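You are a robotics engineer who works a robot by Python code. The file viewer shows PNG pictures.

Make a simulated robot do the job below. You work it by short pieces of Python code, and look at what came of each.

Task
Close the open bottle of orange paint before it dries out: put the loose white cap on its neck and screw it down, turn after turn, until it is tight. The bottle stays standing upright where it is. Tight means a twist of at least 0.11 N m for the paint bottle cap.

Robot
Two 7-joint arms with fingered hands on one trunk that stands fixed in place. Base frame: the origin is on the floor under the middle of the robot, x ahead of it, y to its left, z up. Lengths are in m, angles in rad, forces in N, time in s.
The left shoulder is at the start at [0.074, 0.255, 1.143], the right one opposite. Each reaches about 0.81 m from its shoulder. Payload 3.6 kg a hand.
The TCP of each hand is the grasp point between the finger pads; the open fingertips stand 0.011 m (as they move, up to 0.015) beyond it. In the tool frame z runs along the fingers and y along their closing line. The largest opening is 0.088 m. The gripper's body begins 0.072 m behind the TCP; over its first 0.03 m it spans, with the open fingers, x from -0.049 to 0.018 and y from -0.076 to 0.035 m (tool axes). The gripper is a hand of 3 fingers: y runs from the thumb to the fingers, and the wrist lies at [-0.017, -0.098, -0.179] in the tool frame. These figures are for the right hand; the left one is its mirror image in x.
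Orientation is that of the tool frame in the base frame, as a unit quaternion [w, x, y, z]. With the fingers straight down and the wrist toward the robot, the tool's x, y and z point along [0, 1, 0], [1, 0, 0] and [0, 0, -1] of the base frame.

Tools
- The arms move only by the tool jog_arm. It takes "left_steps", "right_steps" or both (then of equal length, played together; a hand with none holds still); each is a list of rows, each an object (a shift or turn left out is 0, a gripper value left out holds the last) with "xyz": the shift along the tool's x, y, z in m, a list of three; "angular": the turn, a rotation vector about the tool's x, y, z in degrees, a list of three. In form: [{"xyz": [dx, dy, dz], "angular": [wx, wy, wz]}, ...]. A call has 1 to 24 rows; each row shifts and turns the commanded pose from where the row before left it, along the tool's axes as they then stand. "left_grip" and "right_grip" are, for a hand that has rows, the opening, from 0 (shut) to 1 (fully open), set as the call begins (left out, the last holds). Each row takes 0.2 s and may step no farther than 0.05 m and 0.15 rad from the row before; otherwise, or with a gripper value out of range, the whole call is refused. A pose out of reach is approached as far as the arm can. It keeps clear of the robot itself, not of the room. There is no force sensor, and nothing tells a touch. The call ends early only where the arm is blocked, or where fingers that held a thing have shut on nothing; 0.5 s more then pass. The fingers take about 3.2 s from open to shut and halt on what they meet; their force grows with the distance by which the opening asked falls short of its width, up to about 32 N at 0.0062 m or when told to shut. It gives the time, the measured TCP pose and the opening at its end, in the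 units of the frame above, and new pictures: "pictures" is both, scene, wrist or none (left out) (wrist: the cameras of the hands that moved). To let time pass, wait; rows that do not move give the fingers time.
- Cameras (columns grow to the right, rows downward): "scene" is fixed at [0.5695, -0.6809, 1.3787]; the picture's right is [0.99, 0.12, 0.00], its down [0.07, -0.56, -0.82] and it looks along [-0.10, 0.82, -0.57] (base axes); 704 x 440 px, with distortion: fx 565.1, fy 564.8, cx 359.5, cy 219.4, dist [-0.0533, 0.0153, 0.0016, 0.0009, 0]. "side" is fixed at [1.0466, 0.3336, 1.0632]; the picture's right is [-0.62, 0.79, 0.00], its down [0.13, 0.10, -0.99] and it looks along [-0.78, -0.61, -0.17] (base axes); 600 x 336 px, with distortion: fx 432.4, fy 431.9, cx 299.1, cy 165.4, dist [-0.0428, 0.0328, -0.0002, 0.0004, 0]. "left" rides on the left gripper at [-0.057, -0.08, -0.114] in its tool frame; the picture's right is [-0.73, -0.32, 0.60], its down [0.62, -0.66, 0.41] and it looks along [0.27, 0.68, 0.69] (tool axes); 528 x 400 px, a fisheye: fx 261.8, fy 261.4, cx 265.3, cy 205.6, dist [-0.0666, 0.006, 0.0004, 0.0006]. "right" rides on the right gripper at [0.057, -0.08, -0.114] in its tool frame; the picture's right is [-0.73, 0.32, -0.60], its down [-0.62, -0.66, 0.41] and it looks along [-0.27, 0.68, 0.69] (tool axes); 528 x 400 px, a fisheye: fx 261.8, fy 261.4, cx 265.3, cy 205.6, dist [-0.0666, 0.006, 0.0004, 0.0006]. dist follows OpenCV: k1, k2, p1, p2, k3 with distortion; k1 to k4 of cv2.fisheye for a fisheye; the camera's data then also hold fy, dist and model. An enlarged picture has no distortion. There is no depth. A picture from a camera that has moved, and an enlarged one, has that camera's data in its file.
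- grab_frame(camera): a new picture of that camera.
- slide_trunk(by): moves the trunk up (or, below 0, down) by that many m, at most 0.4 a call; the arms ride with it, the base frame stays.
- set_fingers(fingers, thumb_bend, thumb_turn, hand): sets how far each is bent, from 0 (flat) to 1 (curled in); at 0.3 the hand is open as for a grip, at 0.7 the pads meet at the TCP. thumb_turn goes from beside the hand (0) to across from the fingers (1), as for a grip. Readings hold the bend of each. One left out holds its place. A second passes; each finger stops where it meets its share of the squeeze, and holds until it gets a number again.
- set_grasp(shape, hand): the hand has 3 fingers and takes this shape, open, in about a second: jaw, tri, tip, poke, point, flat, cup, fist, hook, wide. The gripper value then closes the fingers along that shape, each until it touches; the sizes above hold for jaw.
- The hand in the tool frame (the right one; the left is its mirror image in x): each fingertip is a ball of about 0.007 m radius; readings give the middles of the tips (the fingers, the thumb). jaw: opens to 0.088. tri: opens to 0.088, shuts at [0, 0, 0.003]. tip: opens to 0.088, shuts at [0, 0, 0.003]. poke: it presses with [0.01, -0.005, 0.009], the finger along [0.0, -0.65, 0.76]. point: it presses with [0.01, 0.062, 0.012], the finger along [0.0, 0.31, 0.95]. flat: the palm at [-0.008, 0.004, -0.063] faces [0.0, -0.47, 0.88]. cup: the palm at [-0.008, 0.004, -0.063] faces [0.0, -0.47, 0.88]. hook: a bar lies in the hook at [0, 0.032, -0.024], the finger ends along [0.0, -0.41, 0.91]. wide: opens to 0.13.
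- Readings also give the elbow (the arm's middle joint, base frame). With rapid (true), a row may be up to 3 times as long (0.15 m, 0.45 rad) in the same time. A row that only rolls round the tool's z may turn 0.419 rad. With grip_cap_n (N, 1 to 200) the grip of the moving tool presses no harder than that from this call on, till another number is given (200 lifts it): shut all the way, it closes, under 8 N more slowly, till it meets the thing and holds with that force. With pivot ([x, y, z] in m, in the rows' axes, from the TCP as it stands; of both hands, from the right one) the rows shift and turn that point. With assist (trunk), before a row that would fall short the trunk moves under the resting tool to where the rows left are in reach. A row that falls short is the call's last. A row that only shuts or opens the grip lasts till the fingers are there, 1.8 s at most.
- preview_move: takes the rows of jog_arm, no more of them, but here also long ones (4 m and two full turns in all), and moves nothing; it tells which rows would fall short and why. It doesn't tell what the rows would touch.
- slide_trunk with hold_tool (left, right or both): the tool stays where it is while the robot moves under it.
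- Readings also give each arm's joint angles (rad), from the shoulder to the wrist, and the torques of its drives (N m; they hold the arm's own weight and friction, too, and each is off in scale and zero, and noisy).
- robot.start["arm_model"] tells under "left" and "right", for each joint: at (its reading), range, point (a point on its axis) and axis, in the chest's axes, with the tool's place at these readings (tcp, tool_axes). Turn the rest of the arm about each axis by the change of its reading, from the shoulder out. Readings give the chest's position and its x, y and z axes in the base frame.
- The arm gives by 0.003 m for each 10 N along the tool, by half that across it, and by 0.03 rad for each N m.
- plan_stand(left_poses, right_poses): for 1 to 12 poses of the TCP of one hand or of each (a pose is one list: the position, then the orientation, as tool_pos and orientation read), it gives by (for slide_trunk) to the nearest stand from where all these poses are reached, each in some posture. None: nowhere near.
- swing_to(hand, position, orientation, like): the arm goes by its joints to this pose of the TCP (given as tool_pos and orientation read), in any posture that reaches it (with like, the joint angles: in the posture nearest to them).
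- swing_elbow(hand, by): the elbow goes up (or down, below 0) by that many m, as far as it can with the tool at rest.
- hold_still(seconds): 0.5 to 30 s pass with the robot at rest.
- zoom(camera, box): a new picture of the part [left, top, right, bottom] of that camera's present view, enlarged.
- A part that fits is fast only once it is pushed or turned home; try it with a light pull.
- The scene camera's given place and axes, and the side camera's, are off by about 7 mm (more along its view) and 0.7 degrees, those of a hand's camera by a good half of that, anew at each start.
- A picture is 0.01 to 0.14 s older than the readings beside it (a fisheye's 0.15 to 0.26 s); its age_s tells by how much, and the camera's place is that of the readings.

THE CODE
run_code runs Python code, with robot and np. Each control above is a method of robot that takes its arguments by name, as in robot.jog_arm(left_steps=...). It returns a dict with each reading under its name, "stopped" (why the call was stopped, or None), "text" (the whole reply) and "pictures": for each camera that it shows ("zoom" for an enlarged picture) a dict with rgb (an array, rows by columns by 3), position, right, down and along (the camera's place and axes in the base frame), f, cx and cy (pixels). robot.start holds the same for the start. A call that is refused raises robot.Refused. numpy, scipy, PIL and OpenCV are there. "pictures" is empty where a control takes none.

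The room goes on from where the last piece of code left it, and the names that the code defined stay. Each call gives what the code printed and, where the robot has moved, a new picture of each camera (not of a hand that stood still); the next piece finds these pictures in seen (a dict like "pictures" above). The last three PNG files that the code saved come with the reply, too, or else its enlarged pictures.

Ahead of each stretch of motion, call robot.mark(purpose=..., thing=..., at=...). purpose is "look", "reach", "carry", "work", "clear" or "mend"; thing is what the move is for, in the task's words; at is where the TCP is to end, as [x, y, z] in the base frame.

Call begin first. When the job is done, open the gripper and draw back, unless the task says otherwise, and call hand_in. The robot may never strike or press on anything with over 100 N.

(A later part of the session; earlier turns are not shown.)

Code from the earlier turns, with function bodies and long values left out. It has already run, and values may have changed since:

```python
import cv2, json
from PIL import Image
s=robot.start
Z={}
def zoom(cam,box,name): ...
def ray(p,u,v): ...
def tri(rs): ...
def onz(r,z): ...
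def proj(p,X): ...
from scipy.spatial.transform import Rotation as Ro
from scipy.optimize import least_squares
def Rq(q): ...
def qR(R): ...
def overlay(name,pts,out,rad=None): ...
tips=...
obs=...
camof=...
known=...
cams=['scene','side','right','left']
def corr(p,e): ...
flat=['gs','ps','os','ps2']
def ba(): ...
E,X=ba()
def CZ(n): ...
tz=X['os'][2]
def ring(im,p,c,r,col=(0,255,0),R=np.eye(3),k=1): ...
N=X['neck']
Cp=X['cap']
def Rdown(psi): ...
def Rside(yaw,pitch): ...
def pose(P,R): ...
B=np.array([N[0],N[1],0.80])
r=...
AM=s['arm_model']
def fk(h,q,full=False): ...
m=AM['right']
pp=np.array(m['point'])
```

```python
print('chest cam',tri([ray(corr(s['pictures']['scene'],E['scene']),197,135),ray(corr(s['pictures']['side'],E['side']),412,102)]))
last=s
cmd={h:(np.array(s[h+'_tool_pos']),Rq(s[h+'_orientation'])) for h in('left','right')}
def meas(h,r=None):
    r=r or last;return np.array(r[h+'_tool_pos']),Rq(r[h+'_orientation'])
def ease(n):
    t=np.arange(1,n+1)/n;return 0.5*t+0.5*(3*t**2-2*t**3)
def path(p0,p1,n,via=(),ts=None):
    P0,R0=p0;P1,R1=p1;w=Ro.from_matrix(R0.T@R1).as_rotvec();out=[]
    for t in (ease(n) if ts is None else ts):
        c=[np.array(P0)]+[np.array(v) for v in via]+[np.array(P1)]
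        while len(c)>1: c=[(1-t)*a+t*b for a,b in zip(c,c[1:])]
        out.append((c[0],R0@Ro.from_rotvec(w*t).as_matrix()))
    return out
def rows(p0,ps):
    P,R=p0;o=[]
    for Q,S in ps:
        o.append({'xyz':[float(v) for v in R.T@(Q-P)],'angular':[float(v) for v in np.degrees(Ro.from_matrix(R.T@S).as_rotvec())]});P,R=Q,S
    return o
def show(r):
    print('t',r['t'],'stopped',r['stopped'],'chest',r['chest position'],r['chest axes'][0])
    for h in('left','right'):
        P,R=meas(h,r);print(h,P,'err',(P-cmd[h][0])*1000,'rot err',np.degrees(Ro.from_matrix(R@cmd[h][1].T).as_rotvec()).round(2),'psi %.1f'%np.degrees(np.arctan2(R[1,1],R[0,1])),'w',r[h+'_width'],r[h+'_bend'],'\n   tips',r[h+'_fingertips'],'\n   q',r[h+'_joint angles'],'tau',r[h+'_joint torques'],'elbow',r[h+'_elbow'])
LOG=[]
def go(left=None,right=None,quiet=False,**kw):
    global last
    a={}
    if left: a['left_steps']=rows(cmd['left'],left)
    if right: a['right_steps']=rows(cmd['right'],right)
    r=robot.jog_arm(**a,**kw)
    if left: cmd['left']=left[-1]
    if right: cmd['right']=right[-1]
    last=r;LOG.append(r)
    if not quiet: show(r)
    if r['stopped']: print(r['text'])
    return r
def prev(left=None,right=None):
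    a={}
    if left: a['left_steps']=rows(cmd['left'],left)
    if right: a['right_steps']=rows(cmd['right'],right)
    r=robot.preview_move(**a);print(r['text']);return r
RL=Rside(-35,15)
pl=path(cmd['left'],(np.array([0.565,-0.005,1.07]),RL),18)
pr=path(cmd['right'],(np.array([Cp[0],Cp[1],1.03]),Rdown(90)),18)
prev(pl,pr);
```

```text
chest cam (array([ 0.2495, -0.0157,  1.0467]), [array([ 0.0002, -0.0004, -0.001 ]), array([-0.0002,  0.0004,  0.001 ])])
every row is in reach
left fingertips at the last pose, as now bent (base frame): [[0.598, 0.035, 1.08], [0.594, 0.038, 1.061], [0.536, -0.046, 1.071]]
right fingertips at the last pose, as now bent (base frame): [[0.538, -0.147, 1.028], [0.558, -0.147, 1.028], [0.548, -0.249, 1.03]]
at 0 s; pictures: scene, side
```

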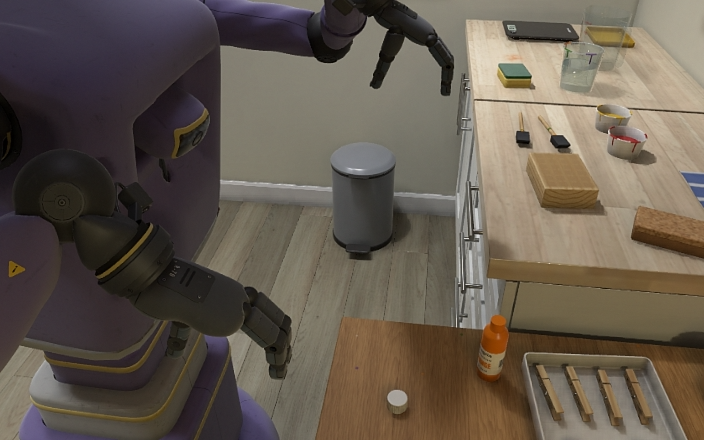

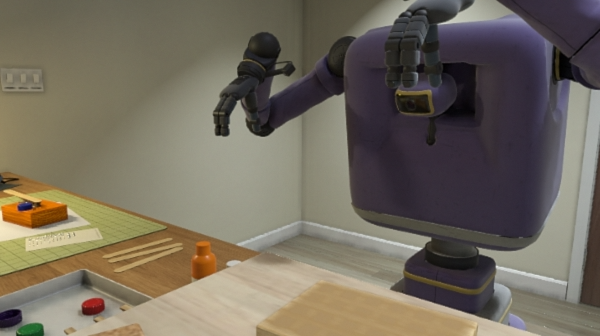

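```python
pl=path(cmd['left'],(np.array([0.585,-0.04,1.07]),RL),18)
pr=path(cmd['right'],(np.array([Cp[0],Cp[1],1.025]),Rdown(90)),18)
r=prev(pl,pr)
assert 'every row' in r['text']
robot.mark(purpose='reach',thing='white cap',at=[float(Cp[0]),float(Cp[1]),0.825])
go(pl,pr,left_grip=0.8,right_grip=0.55);
```

```text
every row is in reach
left fingertips at the last pose, as now bent (base frame): [[0.618, 0.0, 1.08], [0.614, 0.003, 1.061], [0.555, -0.081, 1.071]]
right fingertips at the last pose, as now bent (base frame): [[0.538, -0.147, 1.023], [0.558, -0.147, 1.023], [0.548, -0.249, 1.026]]
t 4.8 stopped None chest [0.0574, -0.0003, 1.1455] [0.9896, 0.0001, -0.144]
left [ 0.5846 -0.0397  1.0717] err [-0.4  0.3  1.7] rot err [-0.2  -0.29  0.15] psi 55.1 w 0.0714 [0.38, 0.38, 0.98] 
   tips [[-0.0099, 0.0429, 0.0038], [0.0099, 0.0429, 0.0038], [0.0005, -0.0433, 0.0028]] 
   q [1.101, 0.035, -1.103, 1.84, -0.374, -1.658, 2.478] tau [10.21, -3.48, 5.23, 2.72, -0.44, 0.28, 0.03] elbow [0.3368, 0.2413, 0.9774]
right [ 0.5484 -0.1989  1.0248] err [-0.7468  0.4048 -0.2   ] rot err [ 0.    0.   -0.11] psi 89.9 w 0.0472 [0.48, 0.48, 1.0] 
   tips [[0.0104, 0.0307, 0.003], [-0.0102, 0.0311, 0.0028], [-0.0004, -0.0321, 0.0029]] 
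   q [1.29, 0.522, -0.592, 1.426, 1.552, -1.794, -0.806] tau [18.86, 0.49, 3.33, 1.6, 0.35, 0.11, -0.08] elbow [0.3386, -0.3954, 1.0502]
at 5 s; pictures: scene, right, left, side
```

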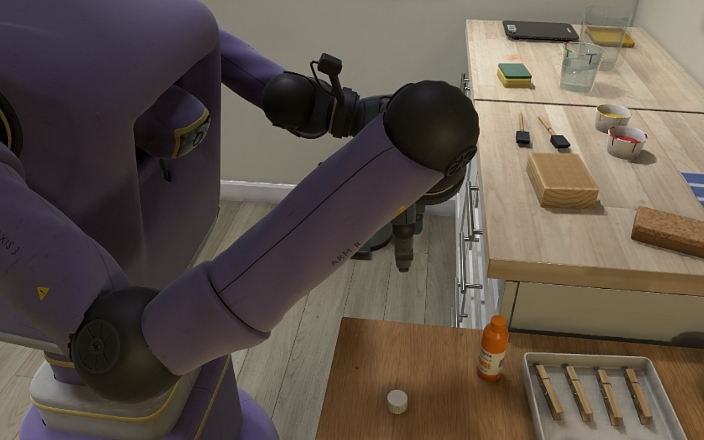

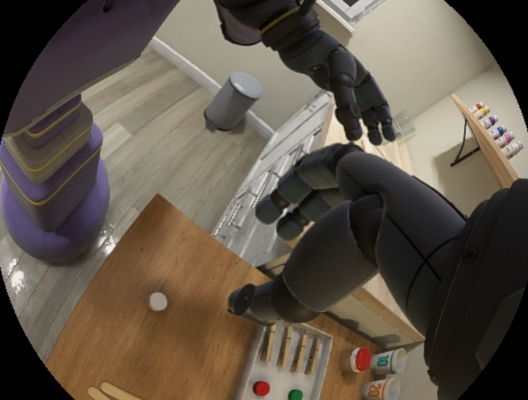

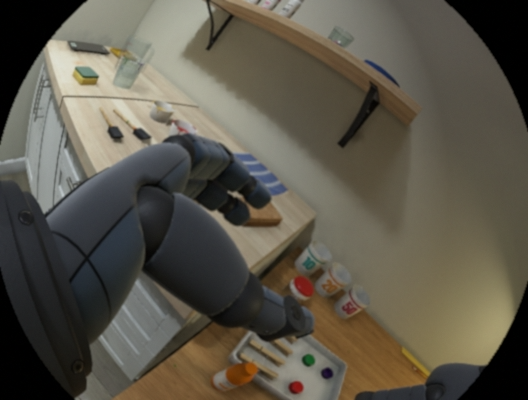

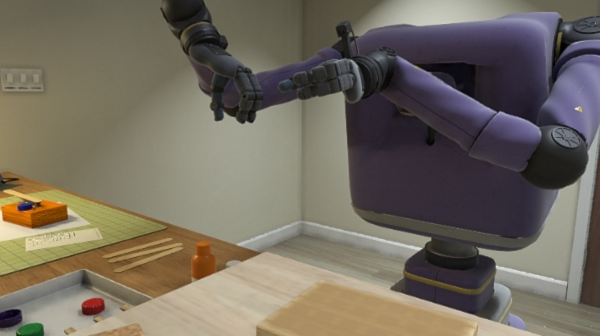

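```python
zoom('right',[125,225,255,325],'r1');camof['r1']='right'
zoom('left',[200,310,320,400],'l1');camof['l1']='left'
for n in('r1','l1'):
    print(n,{k:proj(CZ(n),v)[0].round(1).tolist() for k,v in X.items()})
```

```text
r1 (528, 528, 3) {'position': array([ 0.4905, -0.2793,  1.1404]), 'right': array([0.7347, 0.3175, 0.5994]), 'down': array([ 0.6227, -0.6661, -0.4105]), 'along': array([ 0.269 ,  0.6749, -0.6871]), 'f': 824.8, 'cx': 560.2, 'cy': -5.7, 'age_s': 0.202}
l1 (528, 528, 3) {'position': array([ 0.4593, -0.0503,  1.157 ]), 'right': array([ 0.4445, -0.7002,  0.5586]), 'down': array([-0.1854, -0.682 , -0.7075]), 'along': array([ 0.8764,  0.2109, -0.4331]), 'f': 850.2, 'cx': 288.7, 'cy': -348.5, 'age_s': 0.197}
r1 {'neck': [588.8, 301.9], 'cap': [175.5, 337.3], 'gs': [464.1, 180.8], 'ps': [126.7, 149.3], 'os': [303.3, 259.8], 'cc': [659.8, 86.6], 'cb': [616.1, 109.8], 'red': [545.5, 717.9], 'ps2': [401.8, 630.5], 'tray2': [575.6, 342.7], 'tcorner': [194.2, -45.9]}
l1 {'neck': [235.1, 280.2], 'cap': [-2.5, 1057.0], 'gs': [-79.5, 305.6], 'ps': [-415.2, 1255.0], 'os': [-63.3, 690.8], 'cc': [35.9, 27.3], 'cb': [-4.5, 69.5], 'red': [419.7, 393.2], 'ps2': [333.5, 566.3], 'tray2': [170.8, 219.7], 'tcorner': [-894.4, 1056.3]}
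at 5 s; pictures: r1.png, l1.png
```

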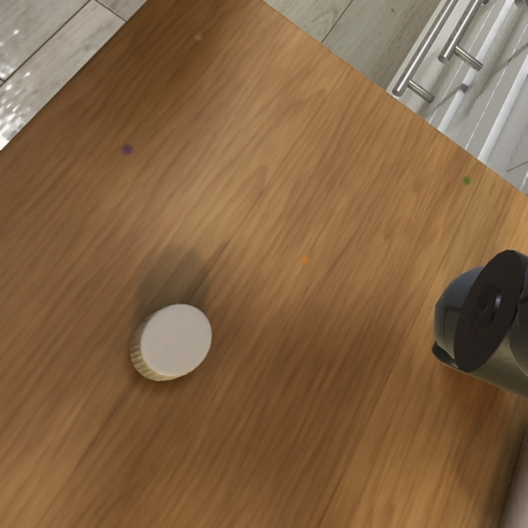

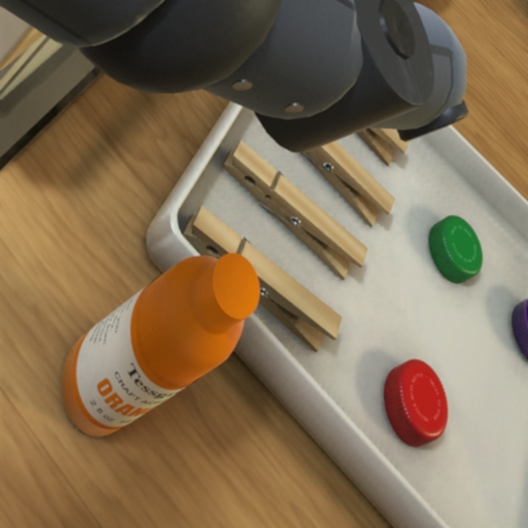

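```python
obs['cap'].append(('r1',176.5,339));obs['gs'].append(('r1',466,180.5));obs['ps'].append(('r1',127,149));obs['os'].append(('r1',305,259))
obs['neck'].append(('l1',236.5,286));obs['red'].append(('l1',422,399))
robot.mark(purpose='reach',thing='white cap',at=[float(Cp[0]),float(Cp[1]),0.825])
r=robot.slide_trunk(by=-0.2);last=r;show(r);print(r['trunk travel left (down, up)'])
```

```text
t 7.8 stopped None chest [0.1434, -0.0011, 0.9436] [0.9319, 0.0003, -0.3627]
left [ 0.583  -0.0396  0.8721] err [  -2.     0.4 -197.9] rot err [-0.08 -0.06 -0.11] psi 54.9 w 0.0714 [0.38, 0.38, 0.98] 
   tips [[-0.0099, 0.0429, 0.0038], [0.0099, 0.0429, 0.0038], [0.0005, -0.0433, 0.0028]] 
   q [1.241, -0.009, -1.164, 2.096, -0.504, -1.899, 2.382] tau [8.43, -3.33, 4.58, 2.08, -0.34, 0.38, 0.06] elbow [0.4029, 0.2245, 0.7485]
right [ 0.548  -0.1975  0.8262] err [  -1.1468    1.8048 -198.8   ] rot err [ 0.    0.   -0.11] psi 89.9 w 0.0472 [0.48, 0.48, 1.0] 
   tips [[0.0104, 0.0307, 0.003], [-0.0102, 0.0311, 0.0028], [-0.0004, -0.0321, 0.0029]] 
   q [1.344, 0.613, -0.447, 1.836, 1.621, -1.84, -0.559] tau [15.02, 1.31, 3.1, 1.2, 0.26, 0.27, -0.09] elbow [0.3867, -0.4241, 0.8143]
[-0.087, 0.67]
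at 8 s; pictures: scene, right, left, side
```

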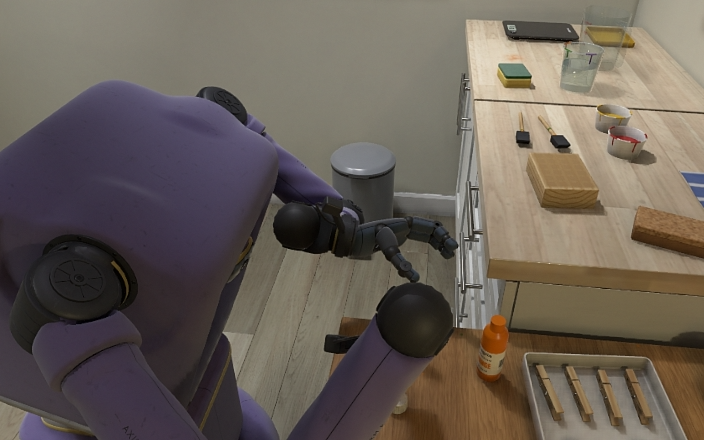

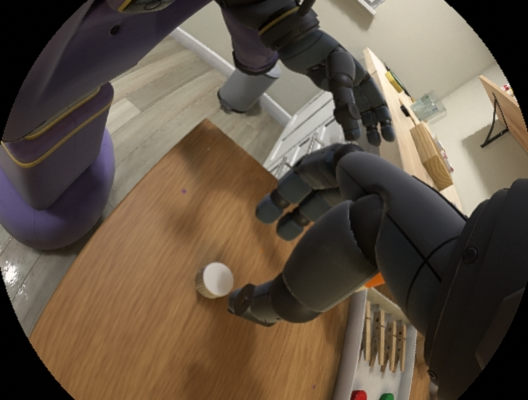

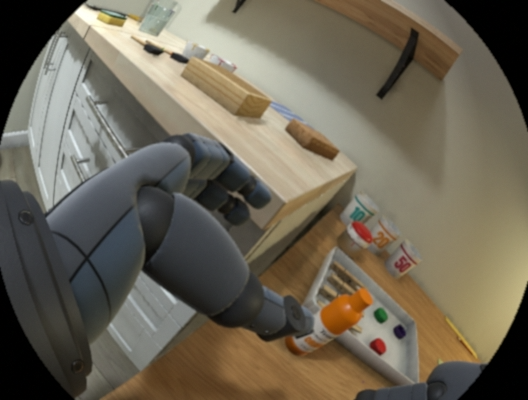

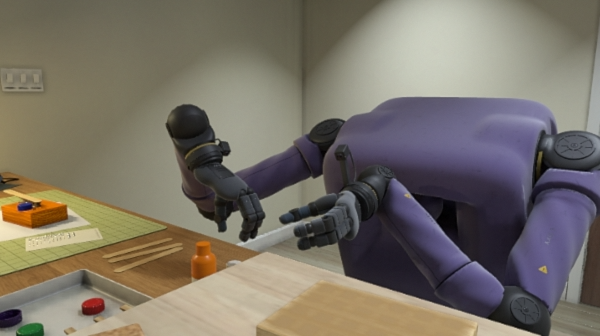

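```python
zoom('right',[165,175,285,305],'r2');camof['r2']='right'
zoom('left',[280,270,400,370],'l2');camof['l2']='left'
for n in('r2','l2'):
    print(n,{k:proj(CZ(n),v)[0].round(1).tolist() for k,v in X.items()})
zoom('side',[200,190,340,290],'s2');camof['s2']='side'
def tipsof(h,r=None):
    r=r or last;P,R=meas(h,r);return [P+R@np.array(t) for t in r[h+'_fingertips']]
print(proj(CZ('s2'),np.array(tipsof('right')+tipsof('left'))))
```

```text
r2 (528, 528, 3) {'position': array([ 0.491 , -0.2797,  0.9415]), 'right': array([0.7337, 0.3178, 0.6005]), 'down': array([ 0.6238, -0.6653, -0.4101]), 'along': array([ 0.2692,  0.6755, -0.6865]), 'f': 946.4, 'cx': 432.1, 'cy': 118.4, 'age_s': 0.189}
l2 (528, 528, 3) {'position': array([ 0.4585, -0.0495,  0.958 ]), 'right': array([ 0.4449, -0.7013,  0.5569]), 'down': array([-0.187 , -0.6809, -0.708 ]), 'along': array([ 0.8759,  0.2108, -0.4341]), 'f': 795.1, 'cx': -46.2, 'cy': -187.3, 'age_s': 0.184}
r2 {'neck': [1001.9, 333.5], 'cap': [256.1, 386.5], 'gs': [618.8, 182.8], 'ps': [129.1, 59.7], 'os': [419.6, 279.3], 'cc': [1000.1, -1.3], 'cb': [887.5, 57.2], 'red': [909.0, 1107.1], 'ps2': [656.1, 948.1], 'tray2': [836.4, 438.7], 'tcorner': [204.4, -222.9]}
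l2 {'neck': [299.4, 120.7], 'cap': [190.3, 1145.7], 'gs': [-145.1, 186.0], 'ps': [-357.8, 1507.2], 'os': [-30.2, 631.9], 'cc': [22.8, -192.9], 'cb': [-51.4, -112.2], 'red': [392.5, 344.4], 'ps2': [355.0, 524.6], 'tray2': [113.8, 124.1], 'tcorner': [-1223.0, 1157.2]}
s2 (332, 600, 3) {'position': array([1.0466, 0.3336, 1.0632]), 'right': array([-0.6178,  0.7863,  0.    ]), 'down': array([ 0.1328,  0.1043, -0.9856]), 'along': array([-0.775 , -0.6089, -0.1689]), 'f': 1422.8, 'cx': 396.4, 'cy': -81.1, 'age_s': 0.12}
[[239.6997 149.8637]
 [211.6432 159.9934]
 [141.4957 130.4984]
 [392.2274 142.2376]
 [403.9385 186.4761]
 [345.6918 103.668 ]]
at 8 s; pictures: r2.png, l2.png, s2.png
```

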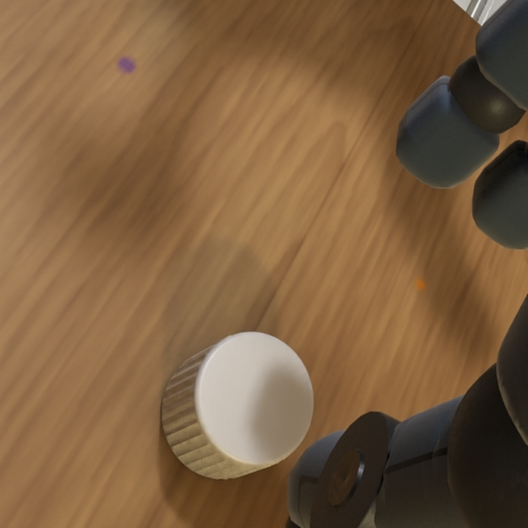

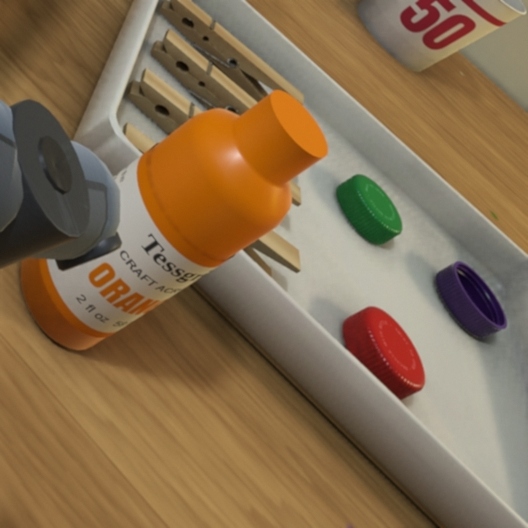

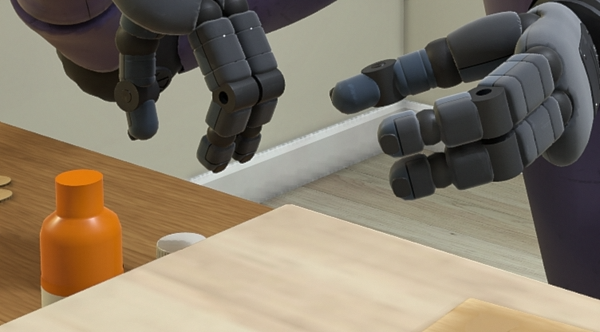

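```python
obs['cap'].append(('r2',254.5,398));obs['ps'].append(('r2',126.5,65));obs['os'].append(('r2',420,284.5))
obs['neck'].append(('l2',299,124));obs['red'].append(('l2',393,350))
tr=tipsof('right');tl=tipsof('left')
known=[k for k in known if k[0]!='z12']+[('z12',207,270.5,tips[0]),('z12',262,270.5,tips[1]),('z12',347,271,tips[2])]
known+=[('s2',213,155,tr[1]),('s2',144,125,tr[2]),('s2',396,136,tl[0]),('s2',408,180,tl[1]),('s2',349,97,tl[2])]
grp={'z3':0,'z6':0,'z4':1,'z10':1,'r1':2,'l1':3,'r2':4,'l2':5}
def ba(verbose=True):
    names=list(obs);ng=max(grp.values())+1;o2=24+3*len(names)
    x0=np.concatenate([np.zeros(24)]+[tri([ray(Z[n],u,v) for n,u,v in obs[k]])[0] for k in names]+[np.zeros(6*ng)])
    def res(x,pr=False):
        E={c:x[6*i:6*i+6] for i,c in enumerate(cams)}
        G=x[o2:].reshape(-1,6)
        C={n:corr(Z[n],E[camof[n]]+(G[grp[n]] if n in grp else 0)) for n in camof}
        X={k:x[24+3*i:27+3*i] for i,k in enumerate(names)}
        r=list((G/np.array([.0006]*3+[.002]*3)).ravel())
        for k in names:
            for n,u,v in obs[k]:
                d=(proj(C[n],X[k])[0]-[u,v]); sg=4 if k in('cc','cb','tray2','tcorner') else 1.0
                if pr and verbose: print(k,n,d.round(1),end='; ')
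                r+=list(d/sg)
        for n,u,v,P in known:
            d=proj(C[n],P)[0]-[u,v]
            if pr and verbose: print('K',n,d.round(1),end='; ')
            r+=list(d/3)
        for c in cams:
            k=1 if c in('scene','side') else .55
            r+=list(E[c][:3]/(k*np.array([.004,.004,.007])))+list(E[c][3:]/(k*.008))
        zz=np.array([X[k][2] for k in flat]);r+=list((zz-zz.mean())/.0003)
        if pr: return E,X,G
        return np.array(r)
    so=least_squares(res,x0,x_scale=.001)
    E,X,G=res(so.x,True);print('\ncost',so.cost);print(G)
    cov=np.linalg.inv(so.jac.T@so.jac);sd=np.sqrt(np.diag(cov))
    for c in cams: print(c,E[c])
    for i,k in enumerate(names): print(k,X[k],sd[24+3*i:27+3*i])
    return E,X
E,X=ba()
print(proj(CZ('r2'),np.array(tr)),proj(CZ('l2'),np.array(tl)))
```

```text
neck z1 [-0.   0.3]; neck z2 [-0.1 -0.4]; neck z3 [-0.7  0.2]; neck z10 [-0.5 -0.2]; neck l1 [ 0.  -0.4]; neck l2 [0.1 0.4]; cap z1 [0.2 0.4]; cap z2 [-0.2  0.3]; cap z3 [1.5 0.1]; cap z4 [0.5 0.6]; cap r1 [ 0.  -0.3]; cap r2 [ 0.  -0.7]; gs z1 [ 0.8 -0.1]; gs z3 [-0.1 -0.8]; gs z10 [1.2 0.5]; gs r1 [-0.1  0.1]; ps z1 [ 0. -0.]; ps z3 [-0.6  0.4]; ps r1 [0.1 0.2]; ps r2 [0.1 0.2]; os z1 [-0.3 -0.3]; os z3 [-0.9 -0.4]; os z10 [-0.2 -0.4]; os r1 [-0.2  0.4]; os r2 [-0.1  0.4]; cc z5 [-3.2  3.3]; cc z6 [-0.3  0.5]; cc z7 [ 0.6 -1.4]; cc z10 [-4.  -2.4]; cb z5 [-0.1  0.2]; cb z6 [-0.7 -0. ]; cb z10 [-0.1 -0.3]; red z3 [1.6 0.7]; red z7 [0.9 0.2]; red z10 [-0.6  0.2]; red l1 [-0.1  0.3]; red l2 [ 0.1 -0.4]; ps2 z3 [-0.  -0.3]; ps2 z10 [ 0.2 -0.1]; tray2 z1 [ 0.4 -0.2]; tray2 z10 [0.6 0.5]; tcorner z8 [ 0.1 -0.1]; tcorner z6 [0.  0.2]; K z8 [ 0.1 -3.1]; K z8 [-2.2 -1.5]; K z9 [-1.3 -0.7]; K z9 [-2.4 -0.6]; K z11 [ 2.5 -2.6]; K z11 [ 0.  -2.1]; K z12 [ 2.1 -0.8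]; K z12 [-0.7 -0.8]; K z12 [-0.9 -1.9]; K s2 [0.8 1.1]; K s2 [-0.3  2. ]; K s2 [-1.8  1.5]; K s2 [-2.1  1.6]; K s2 [-1.5  2.6]; 
cost 21.84400981446018
[[ 0.0001 -0.     -0.0004  0.001   0.0001  0.0004]
 [-0.      0.0001 -0.     -0.0013  0.     -0.0006]
 [-0.0001  0.0003 -0.     -0.0013 -0.0006 -0.0001]
 [-0.0001 -0.0001  0.0001  0.0001 -0.0002  0.0006]
 [ 0.     -0.0003  0.0003  0.0004  0.0002  0.0002]
 [ 0.0001  0.0001 -0.      0.0004  0.0002 -0.0004]]
scene [-0.0076 -0.0055 -0.0086 -0.0021 -0.004  -0.0028]
side [-0.0031 -0.0015  0.0013  0.0001  0.0049 -0.0058]
right [ 0.0005 -0.001  -0.005   0.0004 -0.0011  0.0021]
left [-0.0001  0.0008  0.0033 -0.0035 -0.0001 -0.0018]
neck [ 0.6757 -0.1278  0.8545] [0.0006 0.0006 0.0006]
cap [ 0.5505 -0.1997  0.7659] [0.0006 0.0006 0.0007]
gs [ 0.6394 -0.0563  0.7504] [0.0007 0.0008 0.0009]
ps [ 0.4883 -0.1427  0.7505] [0.0006 0.0007 0.0009]
os [ 0.583  -0.1406  0.7504] [0.0007 0.0007 0.0009]
cc [ 0.6681 -0.0154  0.8684] [0.0017 0.0017 0.0018]
cb [ 0.6702 -0.0136  0.831 ] [0.002  0.0021 0.0029]
red [ 0.777  -0.2526  0.764 ] [0.0009 0.0009 0.001 ]
ps2 [ 0.7028 -0.2474  0.7504] [0.0011 0.0009 0.0009]
tray2 [ 0.7255 -0.1096  0.7768] [0.0017 0.0021 0.0027]
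tcorner [ 0.4515 -0.0428  0.7501] [0.0023 0.0057 0.0069]
[[425.2715 137.848 ]
 [506.0603 202.7158]
 [339.3108 481.9875]] [[ -61.6197 -204.4703]
 [-125.8002 -149.4738]
 [  59.3832  215.3914]]
at 8 s; pictures: none, as the robot has not moved
```

```python
N=X['neck'];Cp=X['cap'];tz=X['os'][2]
cmd={h:meas(h) for h in('left','right')}
G=np.array([Cp[0],Cp[1]-0.0007,0.7645])
pr=path(cmd['right'],(G,Rdown(90)),7)
r=prev(right=pr)
assert 'every row' in r['text']
robot.mark(purpose='reach',thing='white cap',at=G.tolist())
go(right=pr);
zoom('right',[215,170,345,330],'r3');camof['r3']='right'
zoom('side',[200,220,290,280],'s3');camof['s3']='side'
```

```text
every row is in reach
right fingertips at the last pose, as now bent (base frame): [[0.541, -0.17, 0.762], [0.561, -0.17, 0.762], [0.551, -0.233, 0.762]]
t 9.7 stopped None chest [0.1438, -0.0012, 0.9431] [0.9316, 0.0003, -0.3635]
left [ 0.585  -0.0385  0.8723] err [2.  1.1 0.2] rot err [0. 0. 0.] psi 54.9 w 0.0714 [0.38, 0.38, 0.98] 
   tips [[-0.0099, 0.0429, 0.0038], [0.0099, 0.0429, 0.0038], [0.0005, -0.0433, 0.0028]] 
   q [1.241, -0.009, -1.162, 2.093, -0.503, -1.897, 2.382] tau [8.55, -3.65, 4.75, 2.25, -0.39, 0.32, 0.03] elbow [0.4049, 0.2266, 0.7477]
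right [ 0.5518 -0.2014  0.764 ] err [ 1.2598 -0.9682 -0.5   ] rot err [ 0.    0.   -0.11] psi 89.9 w 0.0472 [0.48, 0.48, 1.0] 
   tips [[0.0104, 0.0307, 0.003], [-0.0102, 0.0311, 0.0028], [-0.0004, -0.0321, 0.0029]] 
   q [1.227, 0.684, -0.524, 1.845, 1.578, -1.696, -0.672] tau [14.83, 2.01, 3.78, 1.51, 0.42, 0.18, -0.06] elbow [0.3689, -0.4407, 0.791]
r3 (528, 528, 3) {'position': array([ 0.4941, -0.282 ,  0.8792]), 'right': array([0.7361, 0.3174, 0.5979]), 'down': array([ 0.6218, -0.6661, -0.412 ]), 'along': array([ 0.2675,  0.675 , -0.6876]), 'f': 763.4, 'cx': 212.1, 'cy': 108.8, 'age_s': 0.185}
s3 (332, 600, 3) {'position': array([1.0466, 0.3336, 1.0632]), 'right': array([-0.6178,  0.7863,  0.    ]), 'down': array([ 0.1328,  0.1043, -0.9856]), 'along': array([-0.775 , -0.6089, -0.1689]), 'f': 2366.8, 'cx': 597.3, 'cy': -299.4, 'age_s': 0.116}
at 10 s; pictures: scene, right, side, r3.png, s3.png
```

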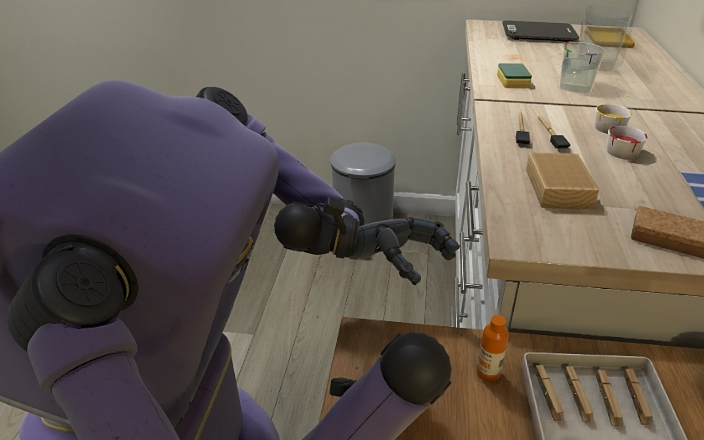

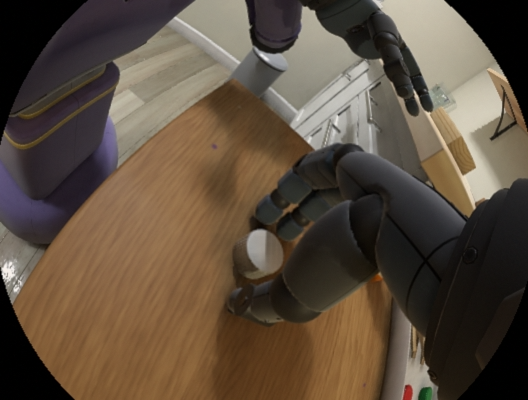

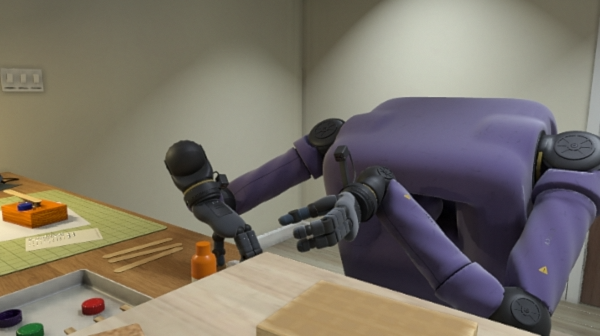

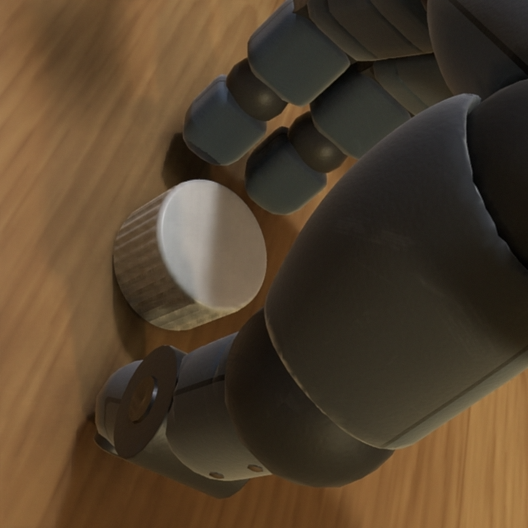

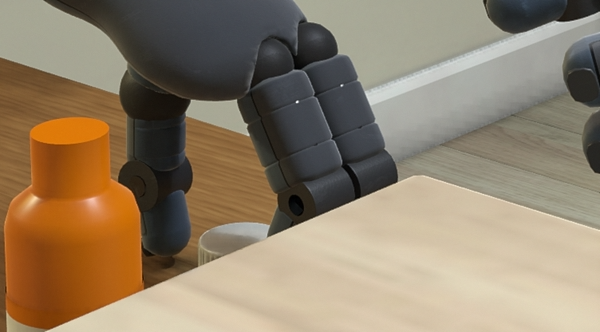

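```python
P,R=meas('right')
c=onz(ray(CZ('r3'),212,245),Cp[2]);print('cap in tool',R.T@(c-P),c)
robot.mark(purpose='reach',thing='white cap',at=G.tolist())
go(right=[cmd['right']],right_grip=0.0,grip_cap_n=14);
zoom('right',[215,170,345,330],'r4');camof['r4']='right'
zoom('side',[200,220,290,280],'s4');camof['s4']='side'
print(last['text'])
```

```text
cap in tool [ 0.0011  0.0026 -0.0019] [ 0.5507 -0.1988  0.7659]
t 12.1 stopped None chest [0.1438, -0.0012, 0.9431] [0.9316, 0.0003, -0.3635]
left [ 0.5851 -0.0384  0.8721] err [2.1 1.2 0. ] rot err [0.07 0.15 0.16] psi 55.1 w 0.0714 [0.38, 0.38, 0.98] 
   tips [[-0.0099, 0.0429, 0.0038], [0.0099, 0.0429, 0.0038], [0.0005, -0.0433, 0.0028]] 
   q [1.241, -0.009, -1.162, 2.093, -0.503, -1.897, 2.382] tau [8.75, -4.0, 4.72, 2.29, -0.39, 0.31, 0.04] elbow [0.4049, 0.2266, 0.7477]
right [ 0.5518 -0.2013  0.7641] err [ 1.2598 -0.8682 -0.4   ] rot err [ 0.    0.11 -0.11] psi 89.9 w 0.0157 [0.63, 0.61, 1.0] 
   tips [[0.0097, 0.014, 0.0044], [-0.0098, 0.0141, 0.0034], [-0.0011, -0.0201, 0.0029]] 
   q [1.227, 0.682, -0.524, 1.845, 1.578, -1.696, -0.672] tau [14.58, 2.13, 3.71, 1.57, 0.39, 0.17, -0.08] elbow [0.3689, -0.4407, 0.791]
r4 (528, 528, 3) {'position': array([ 0.4941, -0.282 ,  0.8793]), 'right': array([0.7363, 0.3174, 0.5977]), 'down': array([ 0.6217, -0.666 , -0.4124]), 'along': array([ 0.2672,  0.6751, -0.6876]), 'f': 763.4, 'cx': 212.1, 'cy': 108.8, 'age_s': 0.21}
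s4 (332, 600, 3) {'position': array([1.0466, 0.3336, 1.0632]), 'right': array([-0.6178,  0.7863,  0.    ]), 'down': array([ 0.1328,  0.1043, -0.9856]), 'along': array([-0.775 , -0.6089, -0.1689]), 'f': 2366.8, 'cx': 597.3, 'cy': -299.4, 'age_s': 0.108}
t: 12.1
left_tool_pos: [0.5851, -0.0384, 0.8721]
left_orientation: [0.58, 0.238, 0.757, -0.183]
left_width: 0.0714
left_shape: jaw
left_bend: [0.38, 0.38, 0.98]
left_fingertips: [[-0.0099, 0.0429, 0.0038], [0.0099, 0.0429, 0.0038], [0.0005, -0.0433, 0.0028]]
left_joint angles: [1.241, -0.009, -1.162, 2.093, -0.503, -1.897, 2.382]
left_joint torques: [8.75, -4.0, 4.72, 2.29, -0.39, 0.31, 0.04]
left_elbow: [0.4049, 0.2266, 0.7477]
right_tool_pos: [0.5518, -0.2013, 0.7641]
right_orientation: [-0.001, 0.001, 1.0, 0.0]
right_width: 0.0157
right_shape: jaw
right_bend: [0.63, 0.61, 1.0]
right_fingertips: [[0.0097, 0.014, 0.0044], [-0.0098, 0.0141, 0.0034], [-0.0011, -0.0201, 0.0029]]
right_joint angles: [1.227, 0.682, -0.524, 1.845, 1.578, -1.696, -0.672]
right_joint torques: [14.58, 2.13, 3.71, 1.57, 0.39, 0.17, -0.08]
right_elbow: [0.3689, -0.4407, 0.791]
right joints allow a turn about the tool's z of: [3.316, -2.618]
trunk travel left (down, up): [-0.087, 0.67]
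chest position: [0.1438, -0.0012, 0.9431]
chest axes: [[0.9316, 0.0003, -0.3635], [0.0, 1.0, 0.0009], [0.3635, -0.0008, 0.9316]]
at 12 s; pictures: scene, right, side, r4.png, s4.png
```

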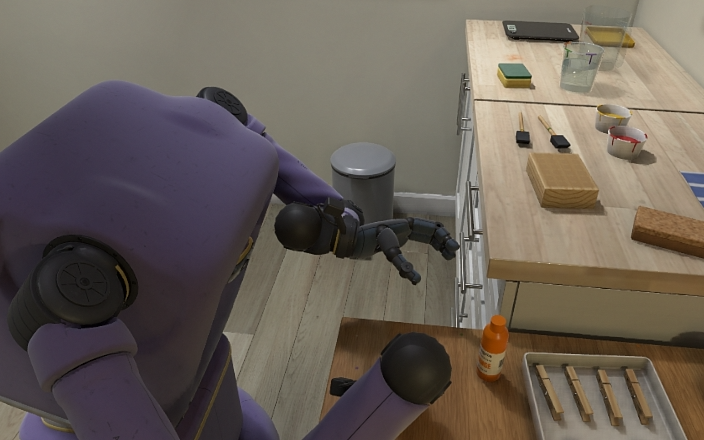

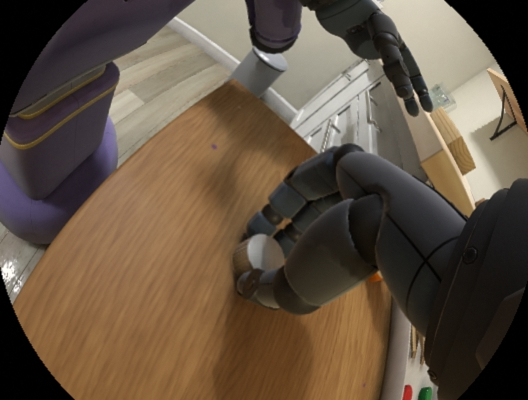

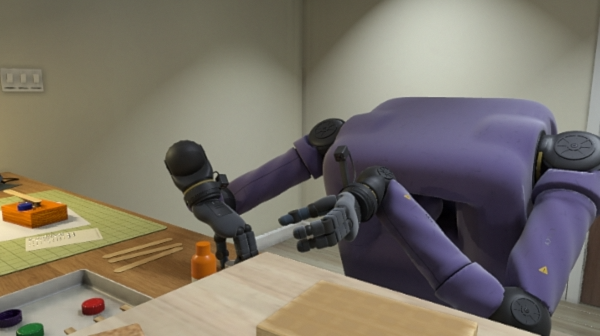

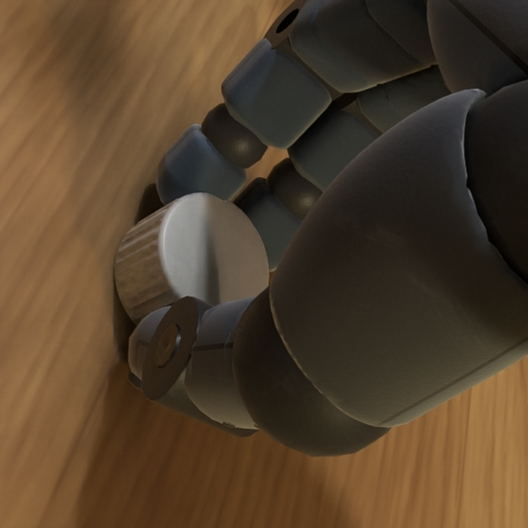

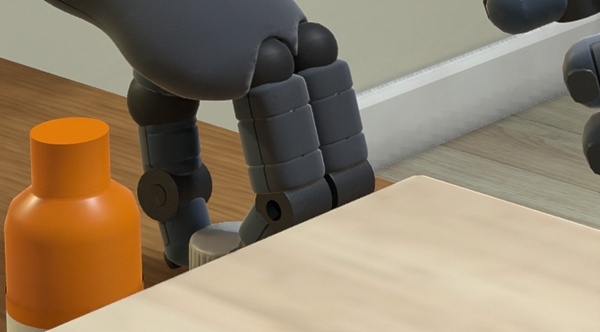

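```python
def chest(r=None):
    r=r or last;return np.array(r['chest position']),np.array(r['chest axes']).T
def fkb(h,q,r=None):
    c,A=chest(r);P,T,pts,ax=fk(h,q,True);return c+A@P,A@T,c+pts@A.T,ax@A.T
def jac(h,q,r=None):
    P,T,pts,ax=fkb(h,q,r);return np.vstack([np.cross(ax,P-pts).T,ax.T])
def ikpath(h,ps,q=None):
    q=np.array(last[h+'_joint angles'] if q is None else q,float);o=[]
    for Q,S in ps:
        for _ in range(30):
            P,T,_,_=fkb(h,q);e=np.concatenate([Q-P,Ro.from_matrix(S@T.T).as_rotvec()]);J=jac(h,q)
            q=q+0.5*J.T@np.linalg.solve(J@J.T+1e-5*np.eye(6),e)
        o.append(q.copy())
    return o
def spheres(h,p,op):
    P,R=p;m=1 if h=='right' else -1;S=[]
    def cap(a,b,r):
        for t in np.linspace(0,1,6):
            v=(1-t)*np.array(a)+t*np.array(b);v[0]*=m;S.append(np.r_[P+R@v,r])
    for x in(.01,-.01):
        cap([x,op,.003],[x,.035+.45*op,-.033],.01);cap([x,.035+.45*op,-.033],[x,.03,-.072],.012)
    cap([0,-op,.003],[0,-.02-.3*op,-.045],.012);cap([0,-.02-.3*op,-.045],[0,-.02,-.09],.017)
    for x in(0,-.028): cap([x,.02,-.075],[x,-.04,-.115],.02)
    cap([-.017,-.055,-.125],[-.017,-.098,-.179],.038)
    cap([.065,-.09,-.125],[.057,-.08,-.114],.022)
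    return np.array(S)
def gap(a,b): return (np.linalg.norm(a[:,None,:3]-b[None,:,:3],axis=2)-a[:,None,3]-b[None,:,3]).min()
def boxgap(S,lo,hi): return (np.linalg.norm(np.maximum(0,np.maximum(np.array(lo)-S[:,:3],S[:,:3]-np.array(hi))),axis=1)-S[:,3]).min()
BX={'table':([.451,-1.5,.7],[1.2,-.042,.7504]),'counter':([.667,-.015,0],[1.3,1.5,.869]),'handles':([.635,.02,0],[.7,1,.80]),'tray':([.718,-.33,.75],[.9,-.105,.778])}
def armS(h,q):
    _,_,pts,_=fkb(h,q);return np.array([np.r_[(1-t)*pts[3]+t*pts[5],.048-.016*t] for t in np.linspace(0,1,15)])
RL2=Rside(-35,17)
BL=np.array([N[0],N[1],0.802])-0.002*RL2[:,2]+0.001*RL2[:,1]
H=np.array([N[0],N[1]+.0005,N[2]+0.014+0.016])
pr=path(cmd['right'],(H,Rdown(90)),14,via=[G+[0,0,.08],[.62,-.2,.93],H+[0,-.02,.02]]);pr+= [pr[-1]]*7
pl=[cmd['left']]*7+path(cmd['left'],(BL,RL2),14,via=[BL-.07*RL2[:,2]])
ql=ikpath('left',pl);qr=ikpath('right',pr)
bot=np.array([[N[0],N[1],z,.017] for z in np.linspace(.76,.838,12)])
for a,b,q1,q2 in zip(pl,pr,ql,qr):
    A=spheres('left',a,.043);Bq=spheres('right',b,.018)
    print(b[0],'hh %.3f'%gap(A,Bq),'bot %.3f %.3f'%(gap(A,bot),gap(Bq,bot)),{k:round(boxgap(A,*v),3) for k,v in BX.items()},'arm %.3f %.3f'%(boxgap(armS('left',q1),*BX['table']),boxgap(armS('right',q2),*BX['table'])))
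print(ql[-1],fkb('left',ql[-1])[2][3],qr[-1],fkb('right',qr[-1])[2][3])
prev(pl,pr);
```

```text
[ 0.5513 -0.2004  0.7783] hh 0.072 bot 0.101 0.074 {'table': np.float64(0.103), 'counter': np.float64(0.046), 'handles': np.float64(0.062), 'tray': np.float64(0.161)} arm 0.119 0.041
[ 0.5543 -0.2002  0.7961] hh 0.066 bot 0.101 0.075 {'table': np.float64(0.103), 'counter': np.float64(0.046), 'handles': np.float64(0.062), 'tray': np.float64(0.161)} arm 0.119 0.043
[ 0.5606 -0.1995  0.8166] hh 0.059 bot 0.101 0.078 {'table': np.float64(0.103), 'counter': np.float64(0.046), 'handles': np.float64(0.062), 'tray': np.float64(0.161)} arm 0.119 0.044
[ 0.5704 -0.1978  0.8381] hh 0.054 bot 0.101 0.075 {'table': np.float64(0.103), 'counter': np.float64(0.046), 'handles': np.float64(0.062), 'tray': np.float64(0.161)} arm 0.119 0.048
[ 0.5835 -0.1946  0.8584] hh 0.055 bot 0.101 0.069 {'table': np.float64(0.103), 'counter': np.float64(0.046), 'handles': np.float64(0.062), 'tray': np.float64(0.161)} arm 0.119 0.057
[ 0.599  -0.1895  0.8759] hh 0.060 bot 0.101 0.060 {'table': np.float64(0.103), 'counter': np.float64(0.046), 'handles': np.float64(0.062), 'tray': np.float64(0.161)} arm 0.119 0.069
[ 0.6157 -0.1824  0.8891] hh 0.068 bot 0.101 0.051 {'table': np.float64(0.103), 'counter': np.float64(0.046), 'handles': np.float64(0.062), 'tray': np.float64(0.161)} arm 0.119 0.083
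[ 0.6321 -0.1736  0.8972] hh 0.075 bot 0.096 0.044 {'table': np.float64(0.098), 'counter': np.float64(0.042), 'handles': np.float64(0.059), 'tray': np.float64(0.154)} arm 0.114 0.096
[ 0.6467 -0.1638  0.9006] hh 0.076 bot 0.089 0.038 {'table': np.float64(0.092), 'counter': np.float64(0.037), 'handles': np.float64(0.055), 'tray': np.float64(0.146)} arm 0.107 0.106
[ 0.6587 -0.1538  0.9   ] hh 0.074 bot 0.081 0.033 {'table': np.float64(0.085), 'counter': np.float64(0.033), 'handles': np.float64(0.052), 'tray': np.float64(0.136)} arm 0.099 0.113
[ 0.6673 -0.1445  0.8967] hh 0.072 bot 0.072 0.029 {'table': np.float64(0.079), 'counter': np.float64(0.029), 'handles': np.float64(0.048), 'tray': np.float64(0.125)} arm 0.091 0.117
[ 0.6726 -0.1368  0.8923] hh 0.068 bot 0.063 0.026 {'table': np.float64(0.072), 'counter': np.float64(0.027), 'handles': np.float64(0.043), 'tray': np.float64(0.113)} arm 0.082 0.118
[ 0.6751 -0.1311  0.8879] hh 0.061 bot 0.054 0.023 {'table': np.float64(0.064), 'counter': np.float64(0.025), 'handles': np.float64(0.039), 'tray': np.float64(0.1)} arm 0.073 0.117
[ 0.6757 -0.1273  0.8845] hh 0.051 bot 0.045 0.018 {'table': np.float64(0.056), 'counter': np.float64(0.024), 'handles': np.float64(0.039), 'tray': np.float64(0.087)} arm 0.064 0.115
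[ 0.6757 -0.1273  0.8845] hh 0.049 bot 0.036 0.018 {'table': np.float64(0.049), 'counter': np.float64(0.02), 'handles': np.float64(0.042), 'tray': np.float64(0.075)} arm 0.056 0.115
[ 0.6757 -0.1273  0.8845] hh 0.048 bot 0.029 0.018 {'table': np.float64(0.043), 'counter': np.float64(0.018), 'handles': np.float64(0.047), 'tray': np.float64(0.063)} arm 0.049 0.115
[ 0.6757 -0.1273  0.8845] hh 0.048 bot 0.022 0.018 {'table': np.float64(0.038), 'counter': np.float64(0.019), 'handles': np.float64(0.052), 'tray': np.float64(0.051)} arm 0.043 0.115
[ 0.6757 -0.1273  0.8845] hh 0.049 bot 0.018 0.018 {'table': np.float64(0.034), 'counter': np.float64(0.022), 'handles': np.float64(0.057), 'tray': np.float64(0.04)} arm 0.038 0.115
[ 0.6757 -0.1273  0.8845] hh 0.050 bot 0.015 0.018 {'table': np.float64(0.031), 'counter': np.float64(0.027), 'handles': np.float64(0.06), 'tray': np.float64(0.031)} arm 0.035 0.115
[ 0.6757 -0.1273  0.8845] hh 0.050 bot 0.013 0.018 {'table': np.float64(0.029), 'counter': np.float64(0.031), 'handles': np.float64(0.063), 'tray': np.float64(0.023)} arm 0.032 0.115
[ 0.6757 -0.1273  0.8845] hh 0.048 bot 0.012 0.018 {'table': np.float64(0.027), 'counter': np.float64(0.034), 'handles': np.float64(0.065), 'tray': np.float64(0.017)} arm 0.031 0.115
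[ 1.2753 -0.2051 -1.1871  1.4497 -0.494  -1.5303  2.5972] [0.4019 0.1643 0.7614] [ 1.7871  0.2732 -0.6794  1.0473  1.4936 -1.7941 -0.8355] [ 0.4643 -0.3215  0.9136]
every row is in reach
left fingertips at the last pose, as now bent (base frame): [[0.706, -0.094, 0.81], [0.701, -0.09, 0.791], [0.654, -0.162, 0.801]]
right fingertips at the last pose, as now bent (base frame): [[0.666, -0.113, 0.881], [0.686, -0.113, 0.881], [0.677, -0.147, 0.882]]
at 12 s; pictures: scene, side
```

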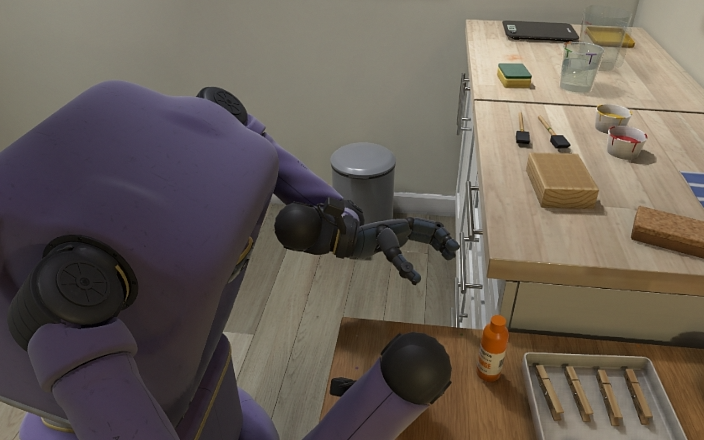

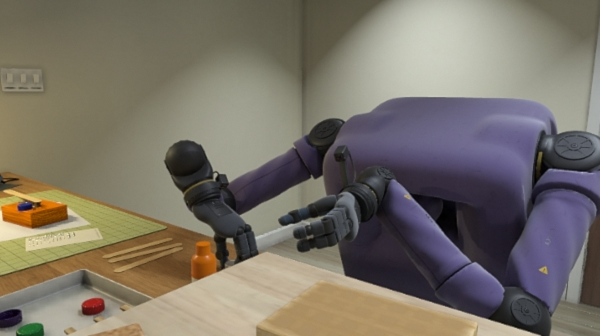

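```python
S0=np.array([N[0],N[1],0.858])
for p0 in (100,110):
    rr=[(H,Rdown(p0)),(S0,Rdown(p0))]+[(S0,Rdown(p)) for p in range(80,-121,-10)]
    ll=[(BL,RL2)]*len(rr)
    print(p0);prev(ll,rr)
ps=list(range(100,-101,-20))
qq=ikpath('right',pr[:14]+[(S0,Rdown(p)) for p in ps])[14:]
for p,q in zip(ps,qq):
    A=spheres('left',(BL,RL2),.024);Bq=spheres('right',(S0,Rdown(p)),.03)
    print(p,q.round(2),fkb('right',q)[2][3],'hh %.3f arm-hand %.3f counter %.3f'%(gap(A,Bq),gap(A,armS('right',q)),boxgap(Bq,*BX['counter'])))
```

```text
100
right hand would fall short: row 23 (row 23: joint 3, 6 at its end (1 is at the shoulder); short by 0.001 m and 0.087 rad; no clear posture reaches the last pose from here; it does with the tool turned by [0.07, -0.244, 0.0] rad about the base axes; with assist the robot looks for a place from which the rows are in reach)
left fingertips at the last pose, as now bent (base frame): [[0.706, -0.094, 0.81], [0.701, -0.09, 0.791], [0.653, -0.162, 0.801]]
right fingertips at the last pose, as now bent (base frame): [[0.678, -0.145, 0.854], [0.66, -0.135, 0.854], [0.685, -0.11, 0.855]]
110
right hand would fall short: row 23 (row 23: joint 3, 6 at its end (1 is at the shoulder); short by 0.001 m and 0.087 rad; no clear posture reaches the last pose from here; it does with the tool turned by [0.07, -0.244, 0.0] rad about the base axes; with assist the robot looks for a place from which the rows are in reach)
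left fingertips at the last pose, as now bent (base frame): [[0.706, -0.094, 0.81], [0.701, -0.09, 0.791], [0.653, -0.162, 0.801]]
right fingertips at the last pose, as now bent (base frame): [[0.678, -0.145, 0.854], [0.66, -0.135, 0.854], [0.685, -0.11, 0.855]]
100 [ 1.77  0.24 -0.7   0.95  1.52 -1.84 -1.05] [ 0.4659 -0.3115  0.9088] hh 0.019 arm-hand 0.084 counter 0.055
80 [ 1.69  0.33 -0.68  1.21  1.43 -1.69 -0.65] [ 0.4561 -0.3398  0.8851] hh 0.019 arm-hand 0.094 counter 0.055
60 [ 1.64  0.4  -0.7   1.42  1.28 -1.61 -0.25] [ 0.4475 -0.3583  0.8717] hh 0.019 arm-hand 0.093 counter 0.057
40 [ 1.62  0.43 -0.73  1.57  1.08 -1.6   0.15] [ 0.4433 -0.3661  0.8666] hh 0.020 arm-hand 0.082 counter 0.065
20 [ 1.63  0.41 -0.78  1.66  0.89 -1.69  0.52] [ 0.4452 -0.3616  0.8671] hh 0.019 arm-hand 0.065 counter 0.078
0 [ 1.65  0.36 -0.83  1.68  0.72 -1.84  0.85] [ 0.4516 -0.3454  0.8713] hh 0.016 arm-hand 0.047 counter 0.093
-20 [ 1.68  0.28 -0.88  1.63  0.58 -2.02  1.14] [ 0.4595 -0.3204  0.8774] hh 0.017 arm-hand 0.029 counter 0.092
-40 [ 1.71  0.19 -0.9   1.51  0.47 -2.19  1.39] [ 0.4659 -0.2901  0.8845] hh 0.022 arm-hand 0.012 counter 0.083
-60 [ 1.74  0.08 -0.9   1.34  0.38 -2.33  1.61] [ 0.4692 -0.2575  0.8927] hh 0.020 arm-hand -0.002 counter 0.075
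-80 [ 1.77 -0.03 -0.86  1.11  0.3  -2.43  1.83] [ 0.4691 -0.2245  0.9042] hh 0.018 arm-hand -0.011 counter 0.071
-100 [ 1.83 -0.14 -0.78  0.82  0.24 -2.48  2.07] [ 0.4656 -0.1916  0.9237] hh 0.017 arm-hand -0.009 counter 0.071
at 12 s; pictures: scene, side
```

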